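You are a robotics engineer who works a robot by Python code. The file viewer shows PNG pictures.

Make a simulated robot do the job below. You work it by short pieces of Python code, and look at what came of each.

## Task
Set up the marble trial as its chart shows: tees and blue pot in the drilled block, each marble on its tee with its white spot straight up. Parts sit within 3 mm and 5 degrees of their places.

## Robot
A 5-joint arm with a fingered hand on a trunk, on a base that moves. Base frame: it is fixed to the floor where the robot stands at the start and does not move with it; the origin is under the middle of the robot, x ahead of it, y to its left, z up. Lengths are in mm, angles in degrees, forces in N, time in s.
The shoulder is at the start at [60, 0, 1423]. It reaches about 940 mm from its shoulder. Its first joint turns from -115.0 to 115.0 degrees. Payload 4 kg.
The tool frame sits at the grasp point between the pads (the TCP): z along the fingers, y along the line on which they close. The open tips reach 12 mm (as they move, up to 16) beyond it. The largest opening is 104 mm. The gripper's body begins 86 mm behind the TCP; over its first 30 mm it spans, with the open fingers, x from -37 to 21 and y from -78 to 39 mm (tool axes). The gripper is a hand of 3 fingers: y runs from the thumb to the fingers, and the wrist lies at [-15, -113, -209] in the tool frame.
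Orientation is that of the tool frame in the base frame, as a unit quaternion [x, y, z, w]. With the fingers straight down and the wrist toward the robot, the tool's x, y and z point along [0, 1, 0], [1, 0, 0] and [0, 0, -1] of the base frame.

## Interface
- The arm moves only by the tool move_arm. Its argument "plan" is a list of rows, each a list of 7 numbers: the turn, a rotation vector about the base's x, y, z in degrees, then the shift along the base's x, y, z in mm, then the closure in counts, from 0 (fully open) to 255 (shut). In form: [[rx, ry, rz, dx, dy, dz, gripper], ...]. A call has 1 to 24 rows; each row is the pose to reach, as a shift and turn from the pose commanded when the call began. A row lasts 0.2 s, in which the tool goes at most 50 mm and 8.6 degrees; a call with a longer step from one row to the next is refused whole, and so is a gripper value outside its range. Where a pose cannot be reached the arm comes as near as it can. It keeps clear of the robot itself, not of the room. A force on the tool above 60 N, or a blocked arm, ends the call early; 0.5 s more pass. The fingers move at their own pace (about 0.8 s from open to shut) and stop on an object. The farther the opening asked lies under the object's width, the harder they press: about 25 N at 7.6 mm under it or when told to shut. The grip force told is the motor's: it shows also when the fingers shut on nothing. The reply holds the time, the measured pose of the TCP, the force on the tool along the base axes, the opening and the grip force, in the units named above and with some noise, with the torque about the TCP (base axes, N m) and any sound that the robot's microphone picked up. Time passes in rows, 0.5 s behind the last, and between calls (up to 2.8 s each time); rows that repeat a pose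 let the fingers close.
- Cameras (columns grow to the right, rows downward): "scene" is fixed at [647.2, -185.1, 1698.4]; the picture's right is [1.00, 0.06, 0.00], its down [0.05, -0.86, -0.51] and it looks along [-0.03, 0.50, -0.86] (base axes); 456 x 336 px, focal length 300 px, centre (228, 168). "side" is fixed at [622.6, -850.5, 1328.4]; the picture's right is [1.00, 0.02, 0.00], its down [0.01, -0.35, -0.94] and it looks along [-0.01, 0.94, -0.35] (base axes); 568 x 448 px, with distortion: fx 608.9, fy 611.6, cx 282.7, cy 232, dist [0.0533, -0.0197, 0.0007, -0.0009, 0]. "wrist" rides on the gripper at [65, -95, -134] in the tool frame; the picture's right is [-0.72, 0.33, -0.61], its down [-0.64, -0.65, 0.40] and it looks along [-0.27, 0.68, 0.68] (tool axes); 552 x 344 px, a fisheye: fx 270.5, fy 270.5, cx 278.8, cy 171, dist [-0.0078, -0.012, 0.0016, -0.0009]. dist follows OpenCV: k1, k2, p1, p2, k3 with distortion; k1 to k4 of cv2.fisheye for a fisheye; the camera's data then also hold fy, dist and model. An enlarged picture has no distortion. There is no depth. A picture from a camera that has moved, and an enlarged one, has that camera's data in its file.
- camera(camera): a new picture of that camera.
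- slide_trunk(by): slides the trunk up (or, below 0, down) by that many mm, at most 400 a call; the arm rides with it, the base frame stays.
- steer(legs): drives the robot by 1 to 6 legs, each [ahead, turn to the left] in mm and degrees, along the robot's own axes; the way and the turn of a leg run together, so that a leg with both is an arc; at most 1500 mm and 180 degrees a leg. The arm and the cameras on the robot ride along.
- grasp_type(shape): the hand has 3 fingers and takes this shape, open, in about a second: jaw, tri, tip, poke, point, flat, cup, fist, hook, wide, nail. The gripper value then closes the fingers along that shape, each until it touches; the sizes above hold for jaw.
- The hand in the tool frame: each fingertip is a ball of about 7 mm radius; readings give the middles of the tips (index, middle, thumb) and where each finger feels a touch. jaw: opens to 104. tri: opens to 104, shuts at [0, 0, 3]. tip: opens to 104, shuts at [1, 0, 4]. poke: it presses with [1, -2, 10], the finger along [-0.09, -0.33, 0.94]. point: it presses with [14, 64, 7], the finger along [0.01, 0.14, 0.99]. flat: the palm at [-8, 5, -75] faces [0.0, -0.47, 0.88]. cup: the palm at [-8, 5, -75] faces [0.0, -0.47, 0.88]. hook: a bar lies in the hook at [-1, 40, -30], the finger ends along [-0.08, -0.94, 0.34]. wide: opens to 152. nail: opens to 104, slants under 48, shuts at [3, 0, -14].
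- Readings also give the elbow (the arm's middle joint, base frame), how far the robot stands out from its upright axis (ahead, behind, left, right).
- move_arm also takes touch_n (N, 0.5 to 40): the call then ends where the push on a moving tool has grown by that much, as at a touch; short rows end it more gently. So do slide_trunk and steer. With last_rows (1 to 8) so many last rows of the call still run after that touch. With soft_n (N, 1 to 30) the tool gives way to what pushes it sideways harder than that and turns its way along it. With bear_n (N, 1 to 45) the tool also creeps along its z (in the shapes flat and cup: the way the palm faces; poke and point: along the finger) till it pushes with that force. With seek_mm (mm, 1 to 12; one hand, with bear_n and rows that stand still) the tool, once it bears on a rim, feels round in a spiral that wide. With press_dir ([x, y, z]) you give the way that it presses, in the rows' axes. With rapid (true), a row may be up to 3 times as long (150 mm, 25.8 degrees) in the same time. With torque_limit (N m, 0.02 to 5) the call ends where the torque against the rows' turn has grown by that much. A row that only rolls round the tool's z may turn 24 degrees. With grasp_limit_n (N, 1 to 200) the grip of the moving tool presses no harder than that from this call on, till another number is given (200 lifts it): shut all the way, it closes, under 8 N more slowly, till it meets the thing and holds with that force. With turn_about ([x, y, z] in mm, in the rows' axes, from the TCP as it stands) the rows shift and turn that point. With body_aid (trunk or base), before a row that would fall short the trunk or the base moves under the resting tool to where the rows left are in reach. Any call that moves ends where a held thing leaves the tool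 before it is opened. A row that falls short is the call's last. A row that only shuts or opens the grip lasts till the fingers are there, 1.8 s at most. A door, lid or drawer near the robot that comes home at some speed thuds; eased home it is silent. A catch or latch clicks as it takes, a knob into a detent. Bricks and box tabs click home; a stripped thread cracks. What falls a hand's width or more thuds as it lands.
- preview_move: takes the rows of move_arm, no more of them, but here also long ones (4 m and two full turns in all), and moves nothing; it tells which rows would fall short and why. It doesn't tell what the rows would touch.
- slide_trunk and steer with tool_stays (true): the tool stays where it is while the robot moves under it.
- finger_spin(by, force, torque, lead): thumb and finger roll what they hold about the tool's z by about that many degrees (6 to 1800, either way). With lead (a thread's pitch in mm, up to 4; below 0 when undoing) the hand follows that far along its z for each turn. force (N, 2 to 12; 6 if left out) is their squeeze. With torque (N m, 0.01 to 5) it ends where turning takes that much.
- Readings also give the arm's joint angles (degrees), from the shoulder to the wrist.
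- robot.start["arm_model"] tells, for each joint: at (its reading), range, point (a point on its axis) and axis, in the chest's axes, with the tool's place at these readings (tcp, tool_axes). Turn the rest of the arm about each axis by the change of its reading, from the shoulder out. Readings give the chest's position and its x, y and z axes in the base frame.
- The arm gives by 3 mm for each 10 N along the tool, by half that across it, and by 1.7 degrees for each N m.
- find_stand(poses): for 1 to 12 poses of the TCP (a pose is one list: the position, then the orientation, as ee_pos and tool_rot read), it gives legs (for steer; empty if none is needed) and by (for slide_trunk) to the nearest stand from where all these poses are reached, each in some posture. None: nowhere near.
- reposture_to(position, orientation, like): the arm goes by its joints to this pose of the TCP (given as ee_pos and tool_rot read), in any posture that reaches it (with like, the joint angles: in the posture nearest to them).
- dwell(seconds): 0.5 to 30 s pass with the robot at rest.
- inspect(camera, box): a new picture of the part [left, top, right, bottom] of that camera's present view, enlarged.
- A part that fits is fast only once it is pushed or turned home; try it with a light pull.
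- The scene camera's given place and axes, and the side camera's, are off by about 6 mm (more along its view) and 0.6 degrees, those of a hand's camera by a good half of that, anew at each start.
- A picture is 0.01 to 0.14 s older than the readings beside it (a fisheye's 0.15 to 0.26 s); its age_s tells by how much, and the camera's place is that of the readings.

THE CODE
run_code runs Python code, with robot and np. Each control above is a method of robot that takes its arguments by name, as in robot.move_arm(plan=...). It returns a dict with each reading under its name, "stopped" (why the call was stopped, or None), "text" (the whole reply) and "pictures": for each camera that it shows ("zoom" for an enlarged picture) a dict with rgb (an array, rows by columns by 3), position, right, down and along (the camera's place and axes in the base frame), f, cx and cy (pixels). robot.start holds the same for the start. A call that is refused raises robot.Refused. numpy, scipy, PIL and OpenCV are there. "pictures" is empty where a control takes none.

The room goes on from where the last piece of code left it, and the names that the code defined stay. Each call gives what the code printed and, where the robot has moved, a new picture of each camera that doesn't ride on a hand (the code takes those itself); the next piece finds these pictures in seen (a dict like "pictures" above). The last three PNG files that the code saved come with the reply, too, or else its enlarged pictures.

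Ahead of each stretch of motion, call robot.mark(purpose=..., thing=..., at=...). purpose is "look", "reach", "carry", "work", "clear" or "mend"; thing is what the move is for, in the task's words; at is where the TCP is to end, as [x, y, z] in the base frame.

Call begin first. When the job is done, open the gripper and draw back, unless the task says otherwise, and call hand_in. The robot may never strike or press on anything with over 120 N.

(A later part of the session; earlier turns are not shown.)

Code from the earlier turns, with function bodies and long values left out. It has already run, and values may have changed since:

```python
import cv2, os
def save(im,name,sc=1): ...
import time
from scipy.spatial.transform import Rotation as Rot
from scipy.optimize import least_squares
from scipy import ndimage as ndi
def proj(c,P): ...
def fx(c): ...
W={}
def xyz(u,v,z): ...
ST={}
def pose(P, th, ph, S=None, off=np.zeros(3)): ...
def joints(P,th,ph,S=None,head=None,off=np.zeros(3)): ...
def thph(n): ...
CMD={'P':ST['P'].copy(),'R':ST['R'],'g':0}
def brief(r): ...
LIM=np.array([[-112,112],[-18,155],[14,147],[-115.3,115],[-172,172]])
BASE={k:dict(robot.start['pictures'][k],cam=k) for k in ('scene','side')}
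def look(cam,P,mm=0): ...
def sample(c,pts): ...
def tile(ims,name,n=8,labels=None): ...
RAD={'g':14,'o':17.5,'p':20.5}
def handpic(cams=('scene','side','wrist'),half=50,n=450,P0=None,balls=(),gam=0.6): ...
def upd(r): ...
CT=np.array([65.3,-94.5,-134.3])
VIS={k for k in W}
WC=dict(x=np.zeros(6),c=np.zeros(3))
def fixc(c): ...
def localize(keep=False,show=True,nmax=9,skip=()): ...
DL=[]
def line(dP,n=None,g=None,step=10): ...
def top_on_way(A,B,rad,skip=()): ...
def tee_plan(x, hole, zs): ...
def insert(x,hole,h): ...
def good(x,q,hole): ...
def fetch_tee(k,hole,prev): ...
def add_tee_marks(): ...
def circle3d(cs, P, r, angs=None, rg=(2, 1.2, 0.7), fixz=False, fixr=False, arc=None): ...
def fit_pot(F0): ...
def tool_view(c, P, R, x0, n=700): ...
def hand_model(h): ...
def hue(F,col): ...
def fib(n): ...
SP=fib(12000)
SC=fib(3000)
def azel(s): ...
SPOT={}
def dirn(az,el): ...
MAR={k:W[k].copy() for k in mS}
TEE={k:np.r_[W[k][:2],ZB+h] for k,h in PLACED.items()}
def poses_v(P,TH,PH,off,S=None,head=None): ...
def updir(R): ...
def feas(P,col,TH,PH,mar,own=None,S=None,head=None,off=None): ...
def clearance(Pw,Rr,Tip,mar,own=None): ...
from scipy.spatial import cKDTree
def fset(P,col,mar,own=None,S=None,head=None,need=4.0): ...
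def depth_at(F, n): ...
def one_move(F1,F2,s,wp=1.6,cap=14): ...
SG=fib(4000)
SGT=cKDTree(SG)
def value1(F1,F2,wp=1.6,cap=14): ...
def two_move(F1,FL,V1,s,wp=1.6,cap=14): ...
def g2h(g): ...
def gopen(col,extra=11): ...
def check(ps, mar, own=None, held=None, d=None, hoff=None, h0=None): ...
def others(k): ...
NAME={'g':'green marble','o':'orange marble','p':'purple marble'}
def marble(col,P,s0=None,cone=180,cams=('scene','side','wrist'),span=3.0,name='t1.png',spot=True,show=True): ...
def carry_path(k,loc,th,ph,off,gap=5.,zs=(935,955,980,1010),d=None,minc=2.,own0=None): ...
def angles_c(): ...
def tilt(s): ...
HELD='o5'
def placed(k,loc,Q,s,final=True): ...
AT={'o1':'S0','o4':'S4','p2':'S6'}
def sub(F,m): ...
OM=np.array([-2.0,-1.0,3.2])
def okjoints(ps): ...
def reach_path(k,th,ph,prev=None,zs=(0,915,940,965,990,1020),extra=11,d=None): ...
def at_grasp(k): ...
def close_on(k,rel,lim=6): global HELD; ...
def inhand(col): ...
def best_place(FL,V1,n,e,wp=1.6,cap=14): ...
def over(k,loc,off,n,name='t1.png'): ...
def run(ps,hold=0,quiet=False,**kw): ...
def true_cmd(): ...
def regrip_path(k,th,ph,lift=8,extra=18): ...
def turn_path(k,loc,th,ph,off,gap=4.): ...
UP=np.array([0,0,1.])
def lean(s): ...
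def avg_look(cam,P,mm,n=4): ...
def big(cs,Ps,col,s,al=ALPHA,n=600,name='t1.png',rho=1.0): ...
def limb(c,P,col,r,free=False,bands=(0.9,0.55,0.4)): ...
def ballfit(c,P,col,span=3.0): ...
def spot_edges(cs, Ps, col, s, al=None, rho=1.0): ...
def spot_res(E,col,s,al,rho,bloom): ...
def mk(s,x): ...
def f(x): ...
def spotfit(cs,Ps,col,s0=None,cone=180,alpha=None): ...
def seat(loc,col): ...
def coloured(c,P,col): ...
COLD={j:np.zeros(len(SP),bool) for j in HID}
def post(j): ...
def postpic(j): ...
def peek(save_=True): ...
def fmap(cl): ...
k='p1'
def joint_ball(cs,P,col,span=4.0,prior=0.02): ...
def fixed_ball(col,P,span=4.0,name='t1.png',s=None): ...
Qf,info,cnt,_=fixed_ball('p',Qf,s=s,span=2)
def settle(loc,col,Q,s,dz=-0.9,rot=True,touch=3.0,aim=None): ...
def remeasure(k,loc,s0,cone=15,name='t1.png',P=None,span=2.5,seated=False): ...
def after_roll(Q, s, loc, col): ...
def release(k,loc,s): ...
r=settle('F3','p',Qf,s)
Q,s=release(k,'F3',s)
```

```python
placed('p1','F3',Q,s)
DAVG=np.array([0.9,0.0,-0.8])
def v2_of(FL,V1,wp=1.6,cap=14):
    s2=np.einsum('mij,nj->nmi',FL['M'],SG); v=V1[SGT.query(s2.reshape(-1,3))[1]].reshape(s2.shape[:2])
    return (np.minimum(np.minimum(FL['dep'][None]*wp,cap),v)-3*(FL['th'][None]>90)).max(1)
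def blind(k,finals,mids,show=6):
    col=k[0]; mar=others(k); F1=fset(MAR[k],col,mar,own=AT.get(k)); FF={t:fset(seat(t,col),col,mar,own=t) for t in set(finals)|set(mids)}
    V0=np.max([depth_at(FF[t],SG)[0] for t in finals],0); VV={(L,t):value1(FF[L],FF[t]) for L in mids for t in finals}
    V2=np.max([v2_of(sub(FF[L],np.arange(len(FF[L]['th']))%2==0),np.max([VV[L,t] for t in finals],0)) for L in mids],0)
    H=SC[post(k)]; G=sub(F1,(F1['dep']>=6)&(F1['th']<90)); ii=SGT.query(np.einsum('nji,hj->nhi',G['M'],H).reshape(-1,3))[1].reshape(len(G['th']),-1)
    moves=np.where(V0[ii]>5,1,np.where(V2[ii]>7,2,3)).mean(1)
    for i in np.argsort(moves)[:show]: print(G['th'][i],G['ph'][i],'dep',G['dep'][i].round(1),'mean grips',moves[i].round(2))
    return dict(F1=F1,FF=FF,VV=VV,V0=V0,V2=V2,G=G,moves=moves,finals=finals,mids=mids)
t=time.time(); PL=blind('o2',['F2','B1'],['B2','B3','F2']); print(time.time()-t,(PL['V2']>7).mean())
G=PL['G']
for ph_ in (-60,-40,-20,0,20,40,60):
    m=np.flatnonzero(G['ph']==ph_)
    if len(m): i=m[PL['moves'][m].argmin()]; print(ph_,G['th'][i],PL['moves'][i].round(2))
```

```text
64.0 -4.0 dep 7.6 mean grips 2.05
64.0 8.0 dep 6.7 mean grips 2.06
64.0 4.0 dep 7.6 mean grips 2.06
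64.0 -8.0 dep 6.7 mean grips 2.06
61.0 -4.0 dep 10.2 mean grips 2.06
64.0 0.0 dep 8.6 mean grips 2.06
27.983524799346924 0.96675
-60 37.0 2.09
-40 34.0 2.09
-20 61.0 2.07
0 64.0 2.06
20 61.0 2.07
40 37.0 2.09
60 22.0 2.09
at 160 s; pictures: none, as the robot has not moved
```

```python
CAMP={c:fx(BASE[c])['position'] for c in('scene','side')}
SPs=fib(600); CAPs=((SC@SPs.T)>np.cos(np.radians(24))).astype(np.float32)
def vis_pts(P,th,ph,col,h,nrm):
    # which surface directions nrm (world) of a marble at P some camera sees past the hand
    T,R,_=pose(P,th,ph,off=OM); Ph,Rr,_=hand_model(h); Pw=T+R.apply(Ph); X0=P+RAD[col]*nrm; seen=np.zeros(len(nrm),bool)
    far=np.linalg.norm(Ph-CT,axis=1)>40
    for C,m in ((CAMP['scene'],slice(None)),(CAMP['side'],slice(None)),(T+R.apply(CT),far&(Ph[:,0]<25))):
        dd=C-X0; L=np.linalg.norm(dd,axis=1); dd/=L[:,None]; rel=Pw[m][None]-X0[:,None]; t=np.clip((rel*dd[:,None]).sum(2),0,L[:,None])
        seen|=((dd*nrm).sum(1)>0.3)&~((np.linalg.norm(rel-t[...,None]*dd[:,None],axis=2)<Rr[m]-0.5).any(1))
    return seen
def reveal(k,picks,hovers,L):
    col=k[0]; p=post(k); res=[]
    for a in picks:
        R1=pose(MAR[k],*a,off=OM)[1]; v1=vis_pts(MAR[k],*a,col,RAD[col]+11,SPs)
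        f1=((CAPs[p]@v1)>7).mean()
        for b in hovers:
            R2=pose(seat(L,col),*b,off=OM)[1]; v2=vis_pts(seat(L,col),*b,col,RAD[col]+4,(R2*R1.inv()).apply(SPs))
            res.append((round(((CAPs[p]@(v1|v2))>7).mean(),2),round(f1,2),a,b))
    return sorted(res,reverse=True)
res=reveal('o2',[(37,-56),(43,-36),(64,0),(43,36),(28,56)],[(53,0),(75,0),(25,0),(35,-55),(15,-60),(55,-45),(35,55),(12,55),(55,45)],'B2')
for x in res[:14]: print(x)
print([x for x in res if x[3]==(53,0)])
```

```text
(0.37, 0.01, (28, 56), (55, -45))
(0.35, 0.01, (28, 56), (15, -60))
(0.34, 0.01, (28, 56), (35, -55))
(0.32, 0.11, (64, 0), (35, 55))
(0.29, 0.01, (28, 56), (75, 0))
(0.28, 0.11, (64, 0), (25, 0))
(0.28, 0.06, (43, 36), (55, -45))
(0.28, 0.04, (37, -56), (35, 55))
(0.27, 0.11, (64, 0), (55, 45))
(0.27, 0.05, (43, -36), (35, 55))
(0.25, 0.11, (64, 0), (12, 55))
(0.25, 0.06, (43, 36), (35, -55))
(0.25, 0.05, (43, -36), (25, 0))
(0.25, 0.04, (37, -56), (25, 0))
[(0.22, 0.01, (28, 56), (53, 0)), (0.16, 0.11, (64, 0), (53, 0)), (0.15, 0.04, (37, -56), (53, 0)), (0.13, 0.05, (43, -36), (53, 0)), (0.12, 0.06, (43, 36), (53, 0))]
at 160 s; pictures: none, as the robot has not moved
```

```python
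def show_poses(k,R1,P,seen0=None,top=8,hyp=None):
    col=k[0]; p=post(k) if hyp is None else hyp; res=[]
    for th_ in range(-10,125,15):
        for ph_ in range(-160,161,20):
            q=joints(P,th_,ph_,off=OM)
            if q is None or np.any(q<LIM[:,0]+3) or np.any(q>LIM[:,1]-3): continue
            R2=pose(P,th_,ph_,off=OM)[1]; v2=vis_pts(P,th_,ph_,col,RAD[col]+4,(R2*R1.inv()).apply(SPs))
            if seen0 is not None: v2|=seen0
            res.append((round(((CAPs[p]@v2)>7).mean(),2),th_,ph_))
    return sorted(res,reverse=True)
Pshow=xyz(690,380,965)
for a in [(37,-56),(53,0),(43,36),(28,56)]:
    R1=pose(MAR['o2'],*a,off=OM)[1]; res=show_poses('o2',R1,Pshow,vis_pts(MAR['o2'],*a,'o',28,SPs)); print(a,res[:7],'| mild:',[x for x in res if abs(x[2])<=100 and x[1]<=95][:5])
# blind first move: share of spots that are one grip from the goal afterwards
H=SC[post('o2')][::3]; FL=PL['FF']['B2']; V1=np.maximum(PL['VV']['B2','F2'],PL['VV']['B2','B1']); G=sub(PL['G'],np.arange(len(PL['G']['th']))%4==0); FLs=sub(FL,(FL['dep']>=5)&(np.arange(len(FL['th']))%3==0)); out=[]
for i in range(len(G['th'])):
    s2=np.einsum('mij,hj->mhi',FLs['M'],H@G['M'][i]); fr=(V1[SGT.query(s2.reshape(-1,3))[1]].reshape(s2.shape[:2])>6).mean(1)
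    for fl in(0,1):
        m=np.flatnonzero((FLs['th']>90)==fl)
        if len(m): j=m[fr[m].argmax()]; out.append((fl,round(fr[j],2),G['th'][i],G['ph'][i],FLs['th'][j],FLs['ph'][j]))
for fl in(0,1): print(sorted([o for o in out if o[0]==fl],reverse=True)[:5])
```

```text
(37, -56) [(0.5, 110, -160), (0.49, 110, -140), (0.49, -10, 120), (0.45, 95, -160), (0.45, -10, 140), (0.43, 110, -120), (0.43, 95, -140)] | mild: [(0.42, -10, 80), (0.41, 5, 80), (0.41, -10, 100), (0.38, 20, 100), (0.36, 35, 100)]
(53, 0) [(0.6, 110, -140), (0.57, 110, -120), (0.57, 110, -160), (0.56, -10, 140), (0.54, -10, 120), (0.52, 110, -100), (0.52, 95, -140)] | mild: [(0.46, -10, 100), (0.44, 95, -100), (0.41, 5, 100), (0.4, 95, -80), (0.4, 5, 80)]
(43, 36) [(0.61, 110, -100), (0.6, 110, -80), (0.6, 110, -120), (0.57, 110, -140), (0.55, 95, -100), (0.55, -10, 160), (0.54, 110, -60)] | mild: [(0.55, 95, -100), (0.52, 95, -80), (0.48, 95, -60), (0.48, 80, -100), (0.46, 80, -80)]
(28, 56) [(0.64, 110, -60), (0.62, 110, -80), (0.61, 110, -40), (0.58, 110, -100), (0.56, 95, -60), (0.56, 95, -80), (0.56, -10, -140)] | mild: [(0.56, 95, -60), (0.56, 95, -80), (0.54, 95, -40), (0.52, 95, -100), (0.5, 80, -60)]
[(0, 0.61, 64.0, -8.0, 1.0, 52.0), (0, 0.6, 64.0, 8.0, 1.0, 52.0), (0, 0.6, 31.0, -52.0, 1.0, 52.0), (0, 0.6, 28.0, -44.0, 1.0, 52.0), (0, 0.59, 61.0, 16.0, 1.0, 52.0)]
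[(1, 0.61, 64.0, -8.0, 112.0, -156.0), (1, 0.61, 61.0, 0.0, 112.0, -144.0), (1, 0.61, 61.0, -16.0, 112.0, -144.0), (1, 0.6, 64.0, 8.0, 109.0, -136.0), (1, 0.58, 58.0, -4.0, 112.0, -144.0)]
at 160 s; pictures: none, as the robot has not moved
```

```python
def at_grasp(k):
    col=k[0]; d=localize(skip=[k]); nl=DL[-1][5]
    cs=[look(cam,MAR[k],RAD[col]*4) for cam in('scene','side','wrist')]
    fw=ballfit(cs[2],MAR[k],col,3.5); C=fixc(cs[2])['position']
    rel=ST['Rv'].inv().apply(MAR[k]-ST['Pv'])
    if fw[1]>0.1:
        Pw=C+(fw[0]-C)*np.linalg.norm(MAR[k]-C)/np.linalg.norm(fw[0]-C); print('wrist sees it',(Pw-MAR[k]).round(2),'q',round(fw[1],2)); rel=ST['Rv'].inv().apply(Pw-ST['Pv'])
    else: Pw=MAR[k]
    if k not in SPOT:
        if fw[1]>0.1: COLD[k]|=coloured(cs[2],Pw,col)
        s,inf,_=spotfit([cs[2]],[Pw],col); inf.pop('seen'); print('spot?',azel(s),inf)
    print('marble in tool',rel.round(2),'wanted',OM)
    tile(handpic(n=500,P0=MAR[k],half=42),'t2.png'); return rel
k='o2'; th,ph=61,0
ps,mid=reach_path(k,th,ph,prev='p1'); assert mid>=6
robot.mark(purpose='reach',thing=NAME['o'],at=MAR[k].round(0).tolist())
r=run(ps,hold=3); rel=at_grasp(k)
```

```text
reach z 918 [20. 25. 25. 25. 25. 25. 25. 25. 25. 25. 25. 25. 25. 25. 25. 25. 14.  9.] 
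   marbles [ 2.  6.  7.  9. 19. 25. 25. 25. 25. 25. 25. 25. 25. 25. 23.  9.  4.  4.]
t 164.6 P [456.2, 717.4, 823.4] err [ 0.4 -1.2 -0.6] ang [52.  61.2 -0.3] rerr [-0.24  0.01 -0.09] F [0.3, -0.1, 0.3] open 46.3 gf 0.0 stop None
    mean force: [-0.04, -0.22, -0.14]
    fingertips: [[6.1, 30.1, 3.7], [-10.7, 30.8, 4.2], [-0.4, -31.1, 3.0]]
    joints allow a turn about the tool's z of: [0.0, 0.0]
loc ['g1', 'g2', 'o3'] rms 0.08 true-cmd [-0.8  -0.27 -1.06] [-0.14  0.13 -0.11] read-cmd [ 0.4 -1.2 -0.6]
wrist sees it [-0.21  0.26 -0.11] q 0.6
spot? [-102.2   12.6] {'score': 16, 'nin': 0, 'al': 24.4}
marble in tool [-2.86  0.31  2.86] wanted [-2.  -1.   3.2]
at 165 s; pictures: scene, side, t2.png
```

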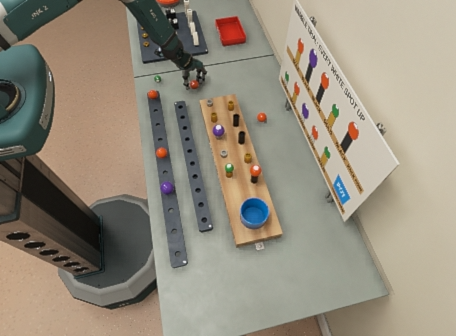

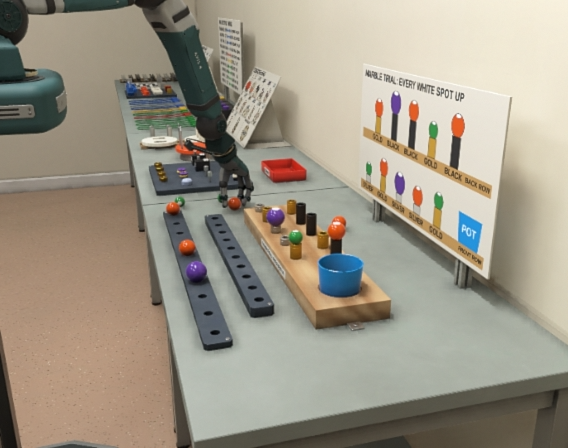

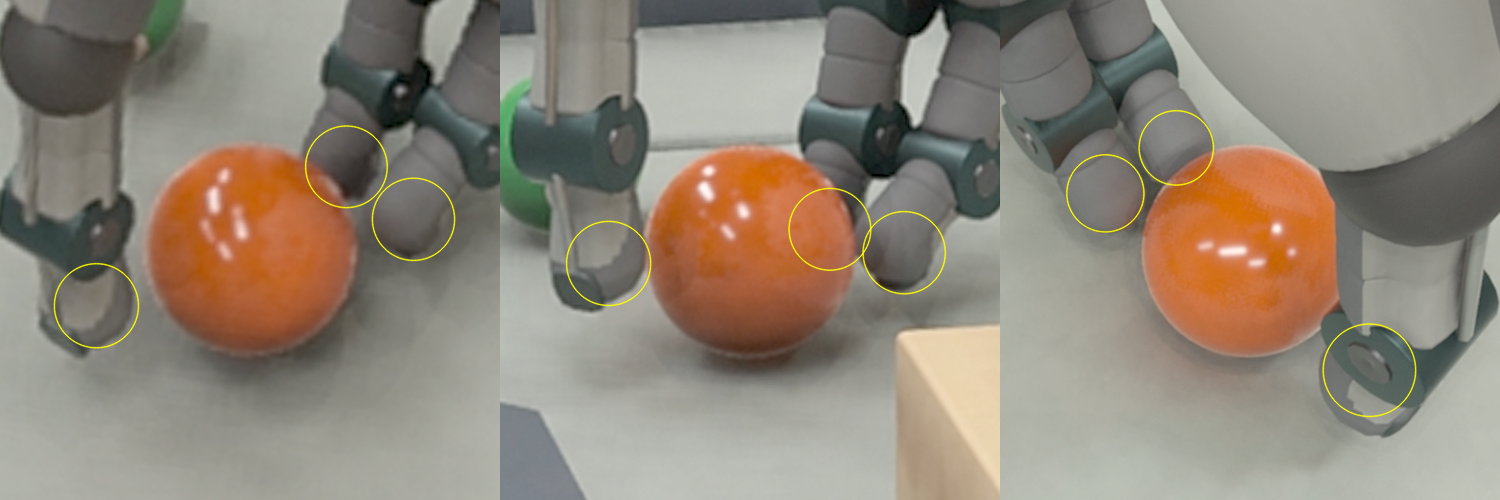

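```python
def close_on(k,rel,lim=6):
    global HELD
    col=k[0]; dP=ST['Rv'].apply(rel-OM); ps=[]
    if np.linalg.norm(dP)>1.7: ps=line(dP*0.9,1)*2
    T,R=(ps[-1][0],ps[-1][1]) if ps else (CMD['P'],CMD['R'])
    r=run(ps+[(T,R,255)]*2,grasp_limit_n=lim); VIS.discard(k); HELD=k
    assert r['stopped'] is None and abs(r['opening']-2*RAD[col]+4)<5 and len(r.get('touch',[]))==3,'grip'
    d=localize(show=False)
    Q,s=marble(col,MAR[k],SPOT.get(k),20 if k in SPOT else 180,span=3)
    inf=ST['m']['inf']; ok=sum(inf.get('rim',[0]))>30 and inf['score']>60 and inf.get('res',1)<0.2
    if k in SPOT: print('turned',np.degrees(np.arccos(min(1,s@SPOT[k]))).round(1) if ok else 'spot unseen')
    s=s if ok else SPOT.get(k)
    off=inhand(col); print('in tool',off.round(2)); ST['Rpick']=ST['Rv']
    return off,(None if s is None else ST['Rv'].inv().apply(s))
def blind_place(k,FL,V1,e,flip=False):
    H=ST['Rpick'].inv().apply(SC[post(k)]); G=sub(FL,(FL['dep']>=5.5)&((FL['th']<=90)|flip))
    s2=np.einsum('mij,hj->mhi',G['M'],H); fr=(V1[SGT.query(s2.reshape(-1,3))[1]].reshape(s2.shape[:2])>6).mean(1)
    sc=fr-0.0006*(np.abs(G['ph']-e[2])+np.abs(G['th']-e[1]))+0.002*np.minimum(G['dep'],10); j=sc.argmax()
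    print('blind place',G['th'][j],G['ph'][j],'dep',G['dep'][j].round(1),'share',fr[j].round(2),'of',len(H)); return G['th'][j],G['ph'][j]
def over(k,loc,off,n,name='t1.png'):
    col=k[0]; d=localize(skip=['T'+loc],show=False); P=ST['Pv']+ST['Rv'].apply(off)
    if n is not None:
        Q,s=remeasure(k,loc,ST['Rv'].apply(n),22,name=name,P=P,span=4); s0=ST['Rv'].apply(n)
        print('      expected',azel(s0),'apart',np.degrees(np.arccos(min(1,s0@s))).round(1),'centre vs hand',(Q-P).round(1))
    else:
        Q,s=remeasure(k,loc,None,180,name=name,P=P,span=4); print('      centre vs hand',(Q-P).round(1))
        Rback=ST['Rv']*ST['Rpick'].inv(); Dn=Rback.apply(SP)
        for c,Pc in zip(ST['m']['cs'],ST['m']['Ps']):
            cc=fixc(c); X0=Pc+RAD[col]*Dn; vd=cc['position']-X0; vd/=np.linalg.norm(vd,axis=1,keepdims=True)
            COLD[k]|=(hue(sample(cc,X0[None])[0],col)>0.45)&((vd*Dn).sum(1)>0.25)
    tile(handpic(n=500,P0=Q-[0,0,5],half=45),'t2.png'); return Q,s
off,n=close_on(k,rel)
L='B2'; FL=PL['FF'][L]; V1=np.maximum(PL['VV'][L,'F2'],PL['VV'][L,'B1'])
th2,ph2=blind_place(k,FL,V1,angles_c())
ps,cl=carry_path(k,L,th2,ph2,off,gap=4); assert cl[1:].min()>=3
robot.mark(purpose='carry',thing=NAME['o'],at=seat(L,'o').round(0).tolist())
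r=run(ps,hold=3)
Q,s=over(k,L,off,n); peek()
```

```text
t 166.0 P [456.3, 717.7, 823.3] err [ 0.5 -0.9 -0.7] ang [52.  61.2 -0.3] rerr [-0.24  0.01 -0.09] F [0.4, 0.2, -0.6] open 31.3 gf 6.2 stop None
    mean force: [-0.03, 0.22, 0.2]
    fingertips: [[6.0, 21.1, 4.1], [-10.4, 24.2, 3.0], [0.0, -21.9, 3.6]]
    touch: [[3.7, 16.9, 3.7], [-9.4, 18.3, 4.6], [-0.7, -16.7, 3.5]]
    joints allow a turn about the tool's z of: [0.0, 0.0]
o at [457.43 715.65 820.15] q [('scene', 0.42), ('side', 0.37), ('wrist', 0.51)] miss [0.23, 0.09, 0.34] spot [-174.2  -37.1] {'score': 8, 'nin': 0, 'al': 24.4}
in tool [-3.23 -1.19  2.71]
blind place 1.0 52.0 dep 6.0 share 0.49 of 785
carry z 935 [10. 25. 25. 25. 25. 25. 25. 25. 25. 25. 25. 25. 25. 25. 25. 22. 11.  7.]
t 170.4 P [634.9, 506.0, 912.3] err [ 1.8  0.2 -0.8] ang [22.8  1.2 52. ] rerr [-0.07  0.2   0.01] F [-0.4, -0.8, -0.3] open 29.4 gf 6.1 stop None
    mean force: [-0.16, 0.39, -0.51]
    fingertips: [[6.0, 21.1, 4.1], [-12.4, 23.6, 2.8], [0.0, -21.9, 3.6]]
    touch: [[3.9, 17.0, 4.1], [-9.6, 18.0, 3.5], [-0.8, -16.1, 3.2]]
    joints allow a turn about the tool's z of: [0.0, 0.0]
    o2 on B2 off seat [1.76 1.19 4.76] info 3.1 [38, 102] wrist miss 1.1 q 0.51 marks 1 
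      tilt [39.4 -3.7] azel [-5.7 50.3] {'score': 23, 'nin': 0, 'al': 24.4} {}
      centre vs hand [ 0.6  1.  -0. ]
at 170 s; pictures: scene, side, t1.png, t2.png
```

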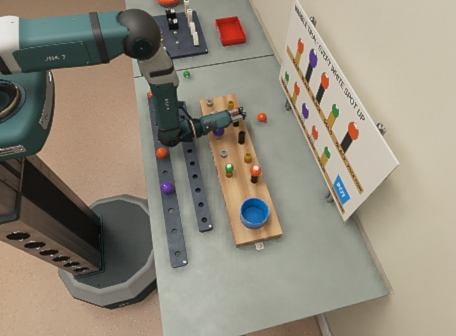

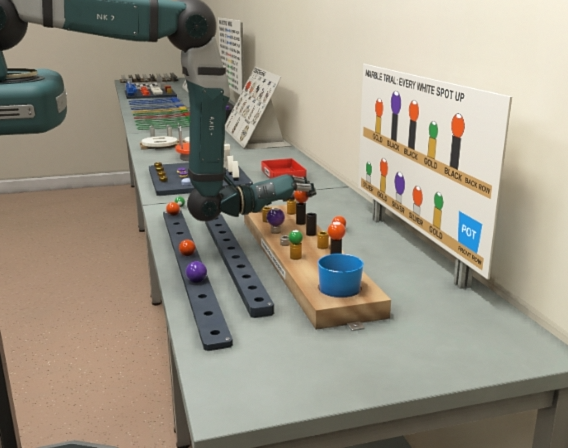

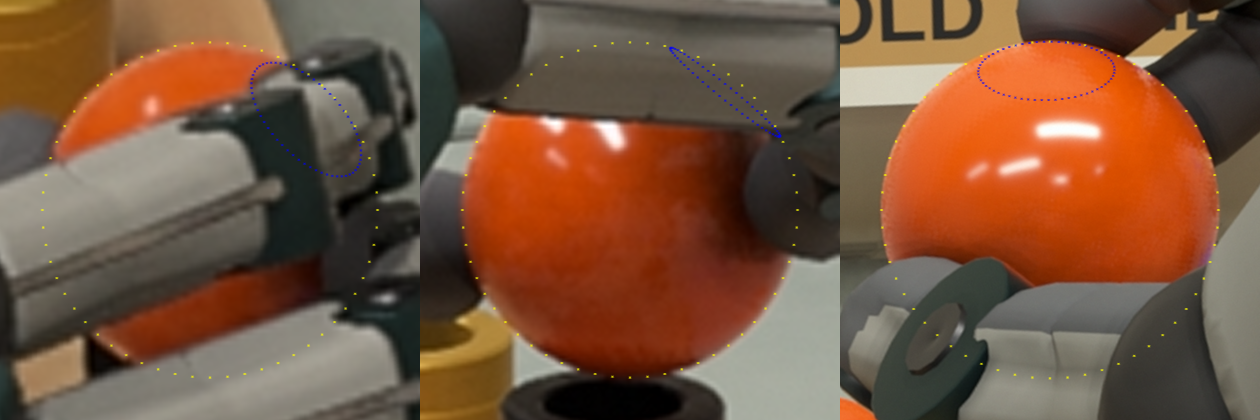

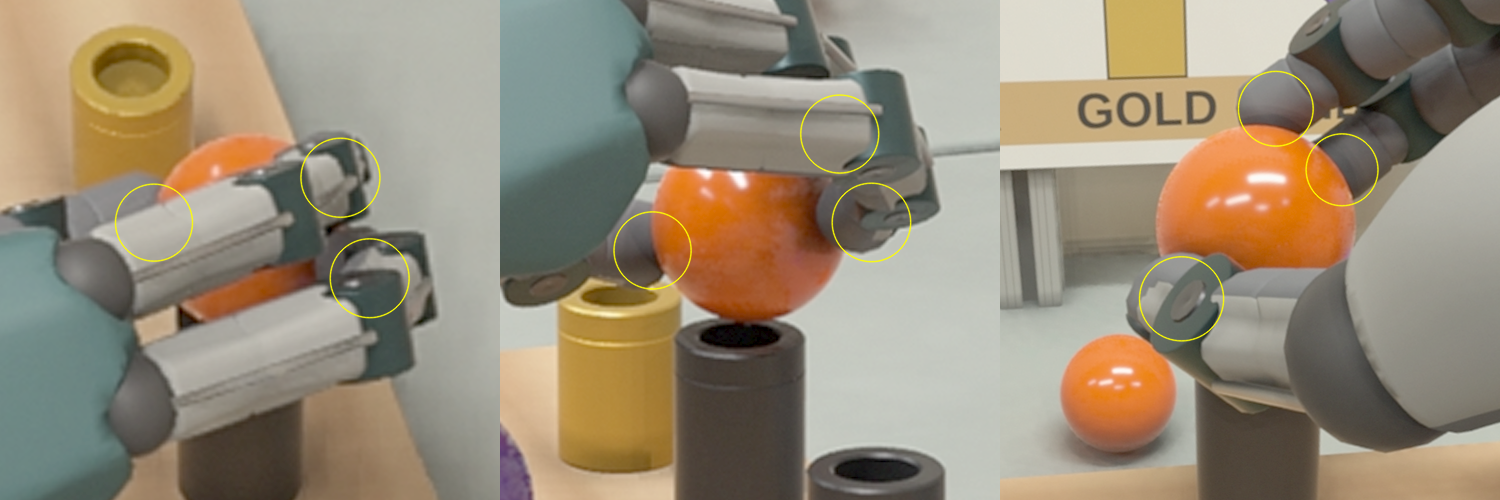

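```python
def world_post(k,R):
    H=(R*ST['Rpick'].inv()).apply(SC[post(k)]); im=np.zeros((180,360,3),np.uint8)
    return H
def shares(k,FL,V1,thr=6):
    H=ST['Rpick'].inv().apply(SC[post(k)]); G=sub(FL,FL['dep']>=5)
    s2=np.einsum('mij,hj->mhi',G['M'],H); fr=(V1[SGT.query(s2.reshape(-1,3))[1]].reshape(s2.shape[:2])>thr).mean(1)
    for fl in(0,1):
        m=np.flatnonzero((G['th']>90)==fl); print([(G['th'][j],G['ph'][j],fr[j].round(2)) for j in m[np.argsort(-fr[m])[:5]]])
    print('now',(V1[SGT.query(ST['Rv'].apply(H))[1]]>thr).mean(),len(H))
    im=np.zeros((360,720,3),np.uint8)
    for s_,v in zip(SG,V1): a_,e_=azel(s_); cv2.circle(im,(int(360-2*a_),int(180-2*e_)),5,(0,110,0) if v>thr else (60,60,60),-1)
    for s_ in ST['Rv'].apply(H): a_,e_=azel(s_); cv2.circle(im,(int(360-2*a_),int(180-2*e_)),2,(255,255,255),-1)
    im[180]=255; im[:,360]=255; save(im,'t3.png')
shares(k,FL,V1)
```

```text
[(1.0, 52.0, 0.41), (4.0, 56.0, 0.39), (7.0, 64.0, 0.37), (4.0, 52.0, 0.37), (7.0, 60.0, 0.36)]
[(109.0, -136.0, 0.29), (109.0, -140.0, 0.26), (112.0, -144.0, 0.25), (115.0, 148.0, 0.24), (115.0, 160.0, 0.24)]
now 0.4092664092664093 518
at 170 s; pictures: t3.png
```

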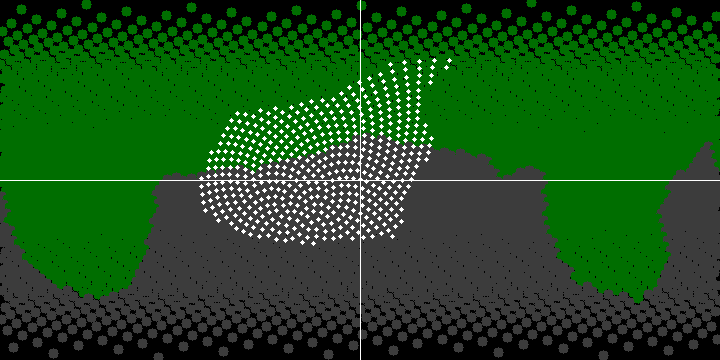

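```python
def show_place(k,L,FL,V1,step=7):
    col=k[0]; p=post(k); H=ST['Rpick'].inv().apply(SC[p]); G=sub(FL,(FL['dep']>=5)); res=[]
    for j in range(0,len(G['th']),step):
        R2=Rot.from_matrix(G['M'][j]); v2=vis_pts(seat(L,col),G['th'][j],G['ph'][j],col,RAD[col]+4,(R2*ST['Rpick'].inv()).apply(SPs))
        seen=(CAPs[p]@v2)>6; ok=V1[SGT.query(R2.apply(H))[1]]>6
        res.append((round((seen|ok).mean(),2),round(seen.mean(),2),round(ok.mean(),2),G['th'][j],G['ph'][j]))
    return sorted(res,reverse=True)
res=show_place(k,L,FL,V1,2); print(res[:8]); print([x for x in res if x[3]<=90][:8])
res2=show_poses(k,ST['Rpick'],seat(L,'o')+[0,0,45]); print(res2[:8],[x for x in res2 if x[1]<=80 and abs(x[2])<=100][:6])
# how good the best placing is for each possible spot, once it is known
H=ST['Rpick'].inv().apply(SC[post(k)]); s2=np.einsum('mij,hj->hmi',FL['M'],H); v=np.minimum(V1[SGT.query(s2.reshape(-1,3))[1]].reshape(s2.shape[:2]),FL['dep'][None]*1.6)
print('two grips suffice',(v.max(1)>6).mean(),'without flip',(v[:,FL['th']<=90].max(1)>6).mean()); j=v.argmax(1); print(np.histogram(FL['ph'][j],bins=[-180,-120,-60,-20,20,60,120,180]))
```

```text
[(0.58, 0.52, 0.23, 112.0, -148.0), (0.58, 0.5, 0.26, 109.0, -140.0), (0.55, 0.5, 0.21, 112.0, -156.0), (0.54, 0.49, 0.21, 109.0, -148.0), (0.54, 0.49, 0.19, 106.0, -148.0), (0.52, 0.47, 0.19, 109.0, -156.0), (0.51, 0.47, 0.17, 103.0, -152.0), (0.5, 0.47, 0.2, 112.0, -164.0)]
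[(0.41, 0.0, 0.41, 1.0, 52.0), (0.37, 0.0, 0.37, 4.0, 52.0), (0.36, 0.05, 0.36, 10.0, 68.0), (0.36, 0.0, 0.36, 7.0, 60.0), (0.34, 0.0, 0.34, 7.0, 52.0), (0.32, 0.07, 0.32, 13.0, 72.0), (0.32, 0.03, 0.31, 7.0, 44.0), (0.32, 0.0, 0.32, 10.0, 60.0)]
[(0.51, 110, -140), (0.51, -10, 140), (0.49, -10, 160), (0.48, 110, -120), (0.46, 110, -100), (0.45, 110, -160), (0.45, -10, 120), (0.4, 95, -140)] [(0.35, -10, 100), (0.31, 80, -100), (0.28, 80, -80), (0.25, 65, -100), (0.23, 80, -60), (0.21, 5, 100)]
two grips suffice 0.7451737451737451 without flip 0.6853281853281853
(array([ 95,  26,  18,  44, 125,  63, 147]), array([-180, -120,  -60,  -20,   20,   60,  120,  180]))
at 170 s; pictures: none, as the robot has not moved
```

```python
def set_down(k,L,Q,s,hidden_=False):
    col=k[0]
    r=settle(L,col,Q,s,rot=False,dz=-0.7)
    Q2,s2=remeasure(k,L,None if hidden_ else s,180 if hidden_ else 15,seated=True); e_=Q2-seat(L,col)
    assert np.linalg.norm(e_[:2])<1.5 and e_[2]<1.3,'not seated'
    Rrel=ST['Rv']*ST['Rpick'].inv()
    robot.mark(purpose='clear',thing=NAME[col],at=CMD['P'].round(0).tolist())
    run([(CMD['P'],CMD['R'],gopen(col))],quiet=True)
    Q2,s2=remeasure(k,L,None if hidden_ else s,180 if hidden_ else 15,name='t2.png',seated=True)
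    if hidden_:
        COLD[k]=COLD[k][cKDTree(SP).query(Rrel.inv().apply(SP))[1]]
        for c,Pc in zip(ST['m']['cs'],ST['m']['Ps']): COLD[k]|=coloured(c,Pc,col)
    return Q2,s2
Q,s=set_down(k,L,Q,s,hidden_=True)
MAR[k]=Q.copy(); W[k]=Q.copy(); AT[k]=L; VIS.discard('T'+L); VIS.add(k)
tile([postpic(k)],'t3.png')
```

```text
to 1.0 52.0 [5. 5. 2.]
t 171.7 P [632.2, 504.4, 906.2] err [ 0.9 -0.2 -1.4] ang [22.8  1.2 52. ] rerr [-0.07  0.2   0.05] F [0.0, 0.4, 2.9] open 27.8 gf 5.9 stop None
    mean force: [0.16, 0.2, 2.29]
    fingertips: [[5.2, 21.3, 4.9], [-10.7, 23.7, 4.0], [1.0, -23.0, 2.9]]
    touch: [[4.1, 16.8, 4.2], [-9.2, 17.8, 4.2], [-0.7, -15.8, 2.6]]
    joints allow a turn about the tool's z of: [0.0, 0.0]
    o2 on B2 off seat [-0.66  2.23 -2.56] info 2.4 [50, 80] wrist miss 3.6 q 0.49 marks 1 
      tilt [39.6 -8.7] azel [-13.4  49.1] {'score': 28, 'nin': 0, 'al': 24.4} {}
Traceback (most recent call last):
  File "code84", line 15, in <module>
    Q,s=set_down(k,L,Q,s,hidden_=True)
        ~~~~~~~~^^^^^^^^^^^^^^^^^^^^^^
  File "code84", line 6, in set_down
    assert np.linalg.norm(e_[:2])<1.5 and e_[2]<1.3,'not seated'
           ^^^^^^^^^^^^^^^^^^^^^^^^^^^^^^^^^^^^^^^^
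AssertionError: not seated
at 172 s; pictures: scene, side, t1.png
```

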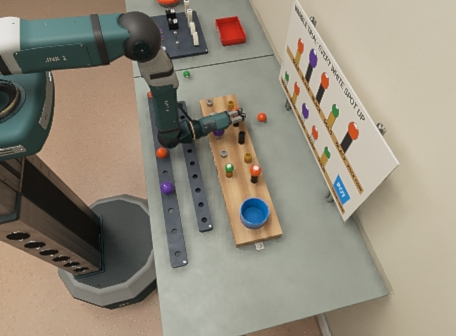

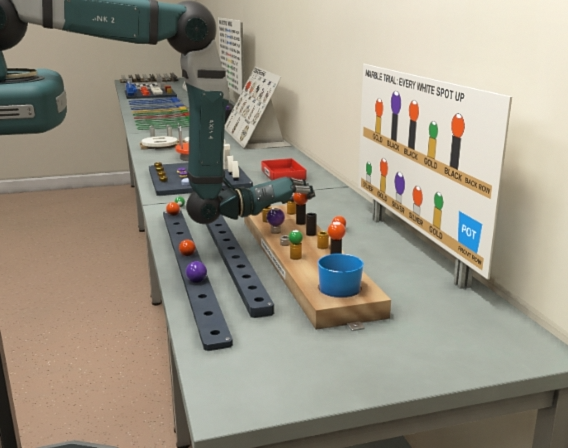

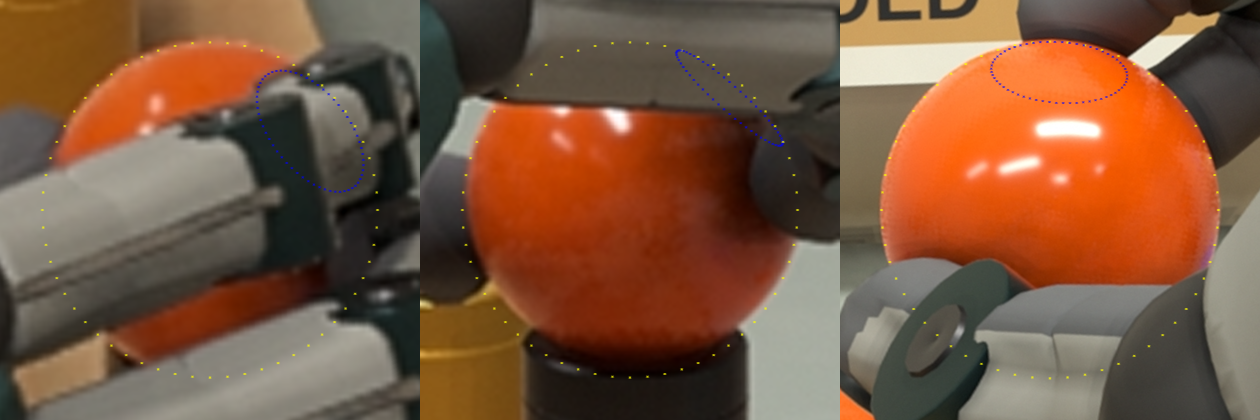

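```python
def joint_ball(cs,P,col,span=4.0,prior=0.02):
    r=RAD[col]; P0=np.asarray(P,float).copy(); a=np.linspace(0,2*np.pi,180,endpoint=False); n=np.arange(180); ccs=[fixc(c) for c in cs]
    def frame(cc,P):
        D=np.linalg.norm(P-cc['position']); d=(P-cc['position'])/D; e1=np.cross(d,UP); e1/=np.linalg.norm(e1); e2=np.cross(d,e1)
        return np.cos(a)[:,None]*e1+np.sin(a)[:,None]*e2,r/np.sqrt(1-(r/D)**2)
    g=np.arange(-span,span+.01,0.4); G=np.stack(np.meshgrid(g,g,g,indexing='ij'),-1).reshape(-1,3); s1=-prior*10*(G**2).sum(1); s2=s1.copy()
    for cc in ccs:
        rad,ra=frame(cc,P0); rad=rad[::2]; Hm=np.clip(cv2.GaussianBlur(hue(cc['rgb'],col),(0,0),0.8),0.0,0.6); Fm=cv2.GaussianBlur(cc['rgb'].astype(np.float32),(0,0),0.6)
        def at(t,im):
            u=proj(cc,(P0+rad*t)[None]+G[:,None]).astype(np.float32); return cv2.remap(im,u[...,0],u[...,1],cv2.INTER_LINEAR)
        hi,ho=at(ra-1.1,Hm),at(ra+0.6,Hm); s1+=(hi-ho).sum(1)-0.5*ho.sum(1)
        s2+=(np.tanh(np.linalg.norm(at(ra-0.35,Fm)-at(ra+0.35,Fm),axis=2)/70)*(at(ra-2.2,Hm)>0.3)*np.clip((0.62-at(ra+1.3,Hm))/0.3,0,1)).sum(1)
    best=None
    for P in (P0+G[s1.argmax()],P0+G[s2.argmax()],P0):
        for bd in (1.0,0.6,0.45):
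            Ns=[];bs=[];ws=[];cnt=[]
            for cc in ccs:
                rad,ra=frame(cc,P); t=ra+np.arange(-3,2.01,0.05); F=sample(cc,P+rad[:,None,:]*t[None,:,None]).astype(np.float32)
                F=ndi.gaussian_filter(F,(0.8,0,0),mode=('wrap','nearest','nearest')); Hh=hue(F,col)
                inside=(Hh[:,5:30].mean(1)>0.3)&(Hh[:,35:45].mean(1)>0.1)&(Hh[:,80:].mean(1)<0.9*Hh[:,5:30].mean(1))
                gr=np.linalg.norm(np.gradient(ndi.gaussian_filter1d(F,1.5,axis=1),axis=1),axis=2)/0.05
                m=int(bd/0.05); gg=gr[:,60-m:61+m]; i=gg.argmax(1); ok=inside&(i>0)&(i<2*m)
                Ns.append(rad[ok]); bs.append((t[60-m+i]-ra)[ok]); ws.append(np.clip(gg[n,i]/60,0,1)[ok]**1.5); cnt.append(int(ok.sum()))
            N,b,w=np.vstack(Ns),np.concatenate(bs),np.concatenate(ws)
            o=least_squares(lambda x:np.r_[(N@x-b)*w,x*0.05],np.zeros(3),loss='cauchy',f_scale=0.07); P=P+o.x
        inl=np.abs(N@o.x-b)<0.2; info=np.linalg.eigvalsh((N*w[:,None])[inl].T@(N*w[:,None])[inl])[0]; sc=w[inl].sum()-0.3*((P-P0)**2).sum()
        if best is None or sc>best[0]: best=(sc,P,round(float(info),1),cnt)
    return best[1:]
def let_go(k,L,s,hidden_=False):
    col=k[0]; Rrel=ST['Rv']*ST['Rpick'].inv()
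    robot.mark(purpose='clear',thing=NAME[col],at=CMD['P'].round(0).tolist())
    run([(CMD['P'],CMD['R'],gopen(col))],quiet=True)
    Q2,s2=remeasure(k,L,None if hidden_ else s,180 if hidden_ else 15,name='t2.png',seated=True,span=1.6)
    if hidden_:
        COLD[k]=COLD[k][cKDTree(SP).query(Rrel.inv().apply(SP))[1]]
        for c,Pc in zip(ST['m']['cs'],ST['m']['Ps']): COLD[k]|=coloured(c,Pc,col)
    Q2=(Q2+seat(L,col))/2 if np.linalg.norm(Q2-seat(L,col))<1.5 else seat(L,col)
    MAR[k]=Q2.copy(); W[k]=Q2.copy(); AT[k]=L; VIS.discard('T'+L); VIS.add(k)
    return Q2,s2
def set_down(k,L,Q,s,hidden_=False):
    r=settle(L,k[0],Q,s,rot=False,dz=-0.6)
    Q2,s2=remeasure(k,L,None if hidden_ else s,180 if hidden_ else 15,seated=True,span=2); e_=Q2-seat(L,k[0])
    assert np.linalg.norm(e_[:2])<1.5 and e_[2]<1.3,'not seated'
    return let_go(k,L,s,hidden_)
Q,s=remeasure(k,L,None,180,seated=True); e_=Q-seat(L,'o'); assert np.linalg.norm(e_)<1.3
Q,s=let_go(k,L,s,True); tile([postpic(k)],'t3.png')
```

```text
o2 on B2 off seat [-0.18  0.46 -0.17] info 3.7 [51, 101] wrist miss 1.2 q 0.50 marks 1 
      tilt [ 33.5 -13.5] azel [-22.9  53.2] {'score': 30, 'nin': 0, 'al': 24.4} {}
    o2 on B2 off seat [-0.14  0.48 -0.08] info 3.7 [56, 123] wrist miss 0.9 q 0.55 marks 1 
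      tilt [-27.4  -2.9] azel [-173.8  -62.4] {'score': 14, 'nin': 22, 'al': 33.8} {}
at 173 s; pictures: scene, side, t1.png, t2.png, t3.png
```

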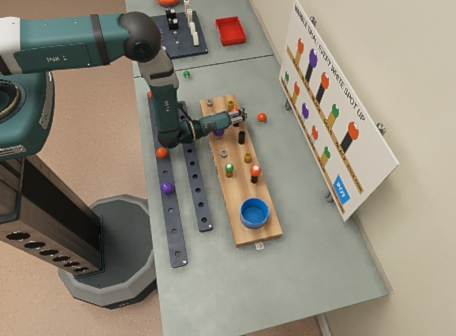

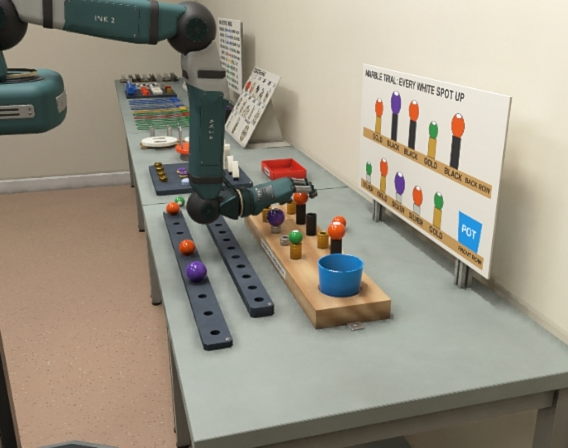

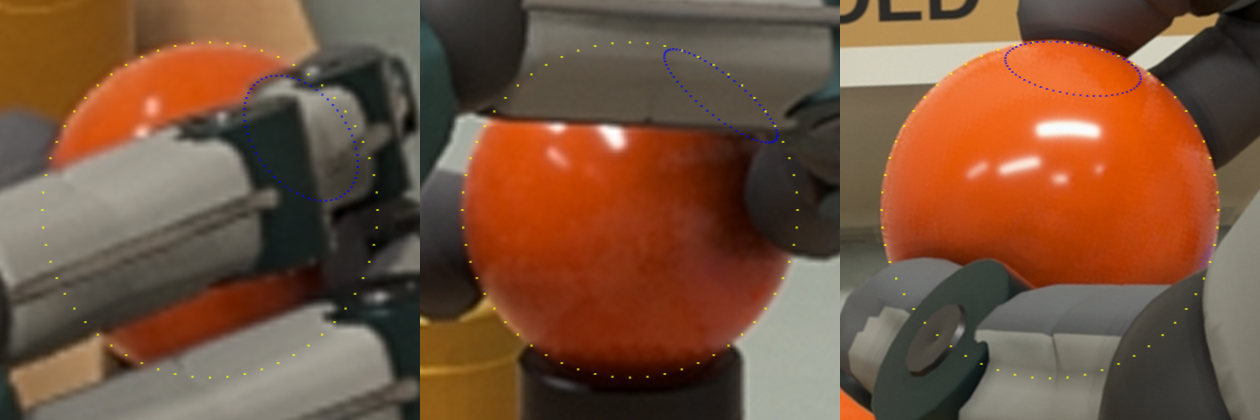

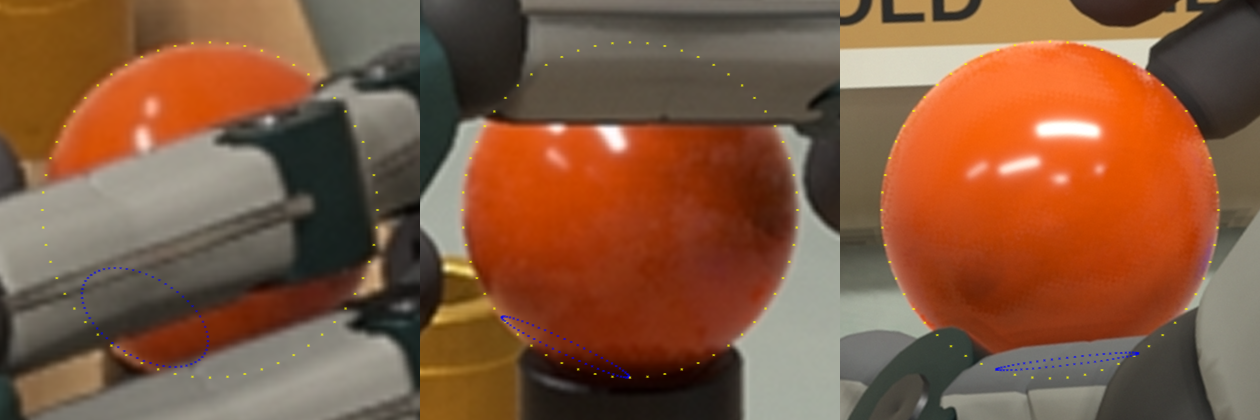

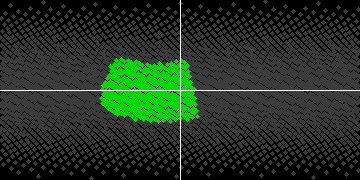

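```python
def blind_pair(k,F1,mids,finals,thr=6,sk=3,top=4):
    col=k[0]; mar=others(k); FF={t:fset(seat(t,col),col,mar,own=t) for t in set(finals)|set(mids)}; H=SC[post(k)]; H=H[::max(1,len(H)//120)]; out=[]; VV={}
    G=sub(F1,(F1['dep']>=6)); G=sub(G,np.arange(len(G['th']))%sk==0); e=angles_c()
    for L in mids:
        VV[L]=V1=np.max([value1(FF[L],FF[t]) for t in finals],0); FLs=sub(FF[L],FF[L]['dep']>=6); FLs=sub(FLs,np.arange(len(FLs['th']))%sk==0)
        for i in range(len(G['th'])):
            s2=np.einsum('mij,hj->mhi',FLs['M'],H@G['M'][i]); fr=(V1[SGT.query(s2.reshape(-1,3))[1]].reshape(s2.shape[:2])>thr).mean(1)
            turn=np.hypot(FLs['th']-G['th'][i],FLs['ph']-G['ph'][i])+(np.hypot(e[1]-G['th'][i],e[2]-G['ph'][i]) if AT.get(k) in TEE else 0); sc=fr-turn/1500
            for fl in(0,1):
                m=np.flatnonzero(((FLs['th']>90)|(G['th'][i]>90))==fl)
                if len(m): j=m[sc[m].argmax()]; out.append((round(sc[j],3),fl,round(fr[j],2),L,(G['th'][i],G['ph'][i]),(FLs['th'][j],FLs['ph'][j]),round(G['dep'][i]),round(FLs['dep'][j])))
    for fl in(0,1):
        for L in mids:
            for o in sorted([o for o in out if o[1]==fl and o[3]==L],reverse=True)[:2]: print(o)
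    return FF,VV
F1=fset(MAR[k],'o',others(k),own='B2')
FF,VV=blind_pair(k,F1,['B2','F2'],['F2','B1'])
```

```text
(0.932, 0, 1.0, 'B2', (55.0, 44.0), (7.0, 44.0), 14, 7)
(0.93, 0, 1.0, 'B2', (58.0, 52.0), (10.0, 56.0), 9, 12)
(0.927, 0, 1.0, 'F2', (58.0, 40.0), (7.0, 44.0), 14, 7)
(0.926, 0, 1.0, 'F2', (61.0, 44.0), (10.0, 48.0), 11, 12)
(0.803, 1, 0.97, 'B2', (112.0, 136.0), (67.0, 40.0), 6, 9)
(0.801, 1, 0.98, 'B2', (112.0, 148.0), (55.0, 48.0), 9, 12)
(0.812, 1, 0.98, 'F2', (70.0, -44.0), (130.0, -156.0), 7, 8)
(0.812, 1, 0.96, 'F2', (76.0, -28.0), (121.0, -128.0), 7, 6)
at 173 s; pictures: none, as the robot has not moved
```

```python
th,ph=61,40
ps,mid=regrip_path(k,th,ph); assert mid>=6
robot.mark(purpose='reach',thing=NAME['o'],at=MAR[k].round(0).tolist())
r=run(ps,hold=2); rel=at_grasp(k)
Q,s=marble('o',MAR[k],None,180,span=1.5)
```

```text
regrip lift (8, 0) [12. 16. 18. 21. 23. 25. 25. 25. 21. 17. 15. 15.] 
   own [4. 6. 6. 6. 7. 7. 7. 7. 6. 5. 4. 3.]
t 175.8 P [636.2, 506.8, 907.4] err [ 0.4 -0.1 -0.6] ang [23.  61.3 40. ] rerr [-0.12  0.23 -0.08] F [-0.5, 0.3, -0.3] open 45.5 gf 0.1 stop None
    mean force: [-0.32, 0.18, 0.11]
    fingertips: [[5.8, 30.1, 3.9], [-10.9, 29.6, 4.3], [-0.5, -30.9, 3.4]]
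    joints allow a turn about the tool's z of: [0.0, 0.0]
loc ['p1', 'o3'] rms 0.04 true-cmd [ 0.34 -0.27 -0.91] [-0.18  0.35 -0.02] read-cmd [ 0.4 -0.1 -0.6]
wrist sees it [-0.04 -0.26  0.03] q 0.62
spot? [-162.8   -2.8] {'score': 11, 'nin': 0, 'al': 24.4}
marble in tool [-1.45 -0.23  2.78] wanted [-2.  -1.   3.2]
o at [635.14 506.14 903.96] q [('scene', 0.4), ('side', 0.75), ('wrist', 0.62)] miss [0.18, 0.12, 0.14] spot [-19.1 -22.5] {'score': 5, 'nin': 0, 'al': 24.4}
at 176 s; pictures: scene, side, t2.png, t1.png
```

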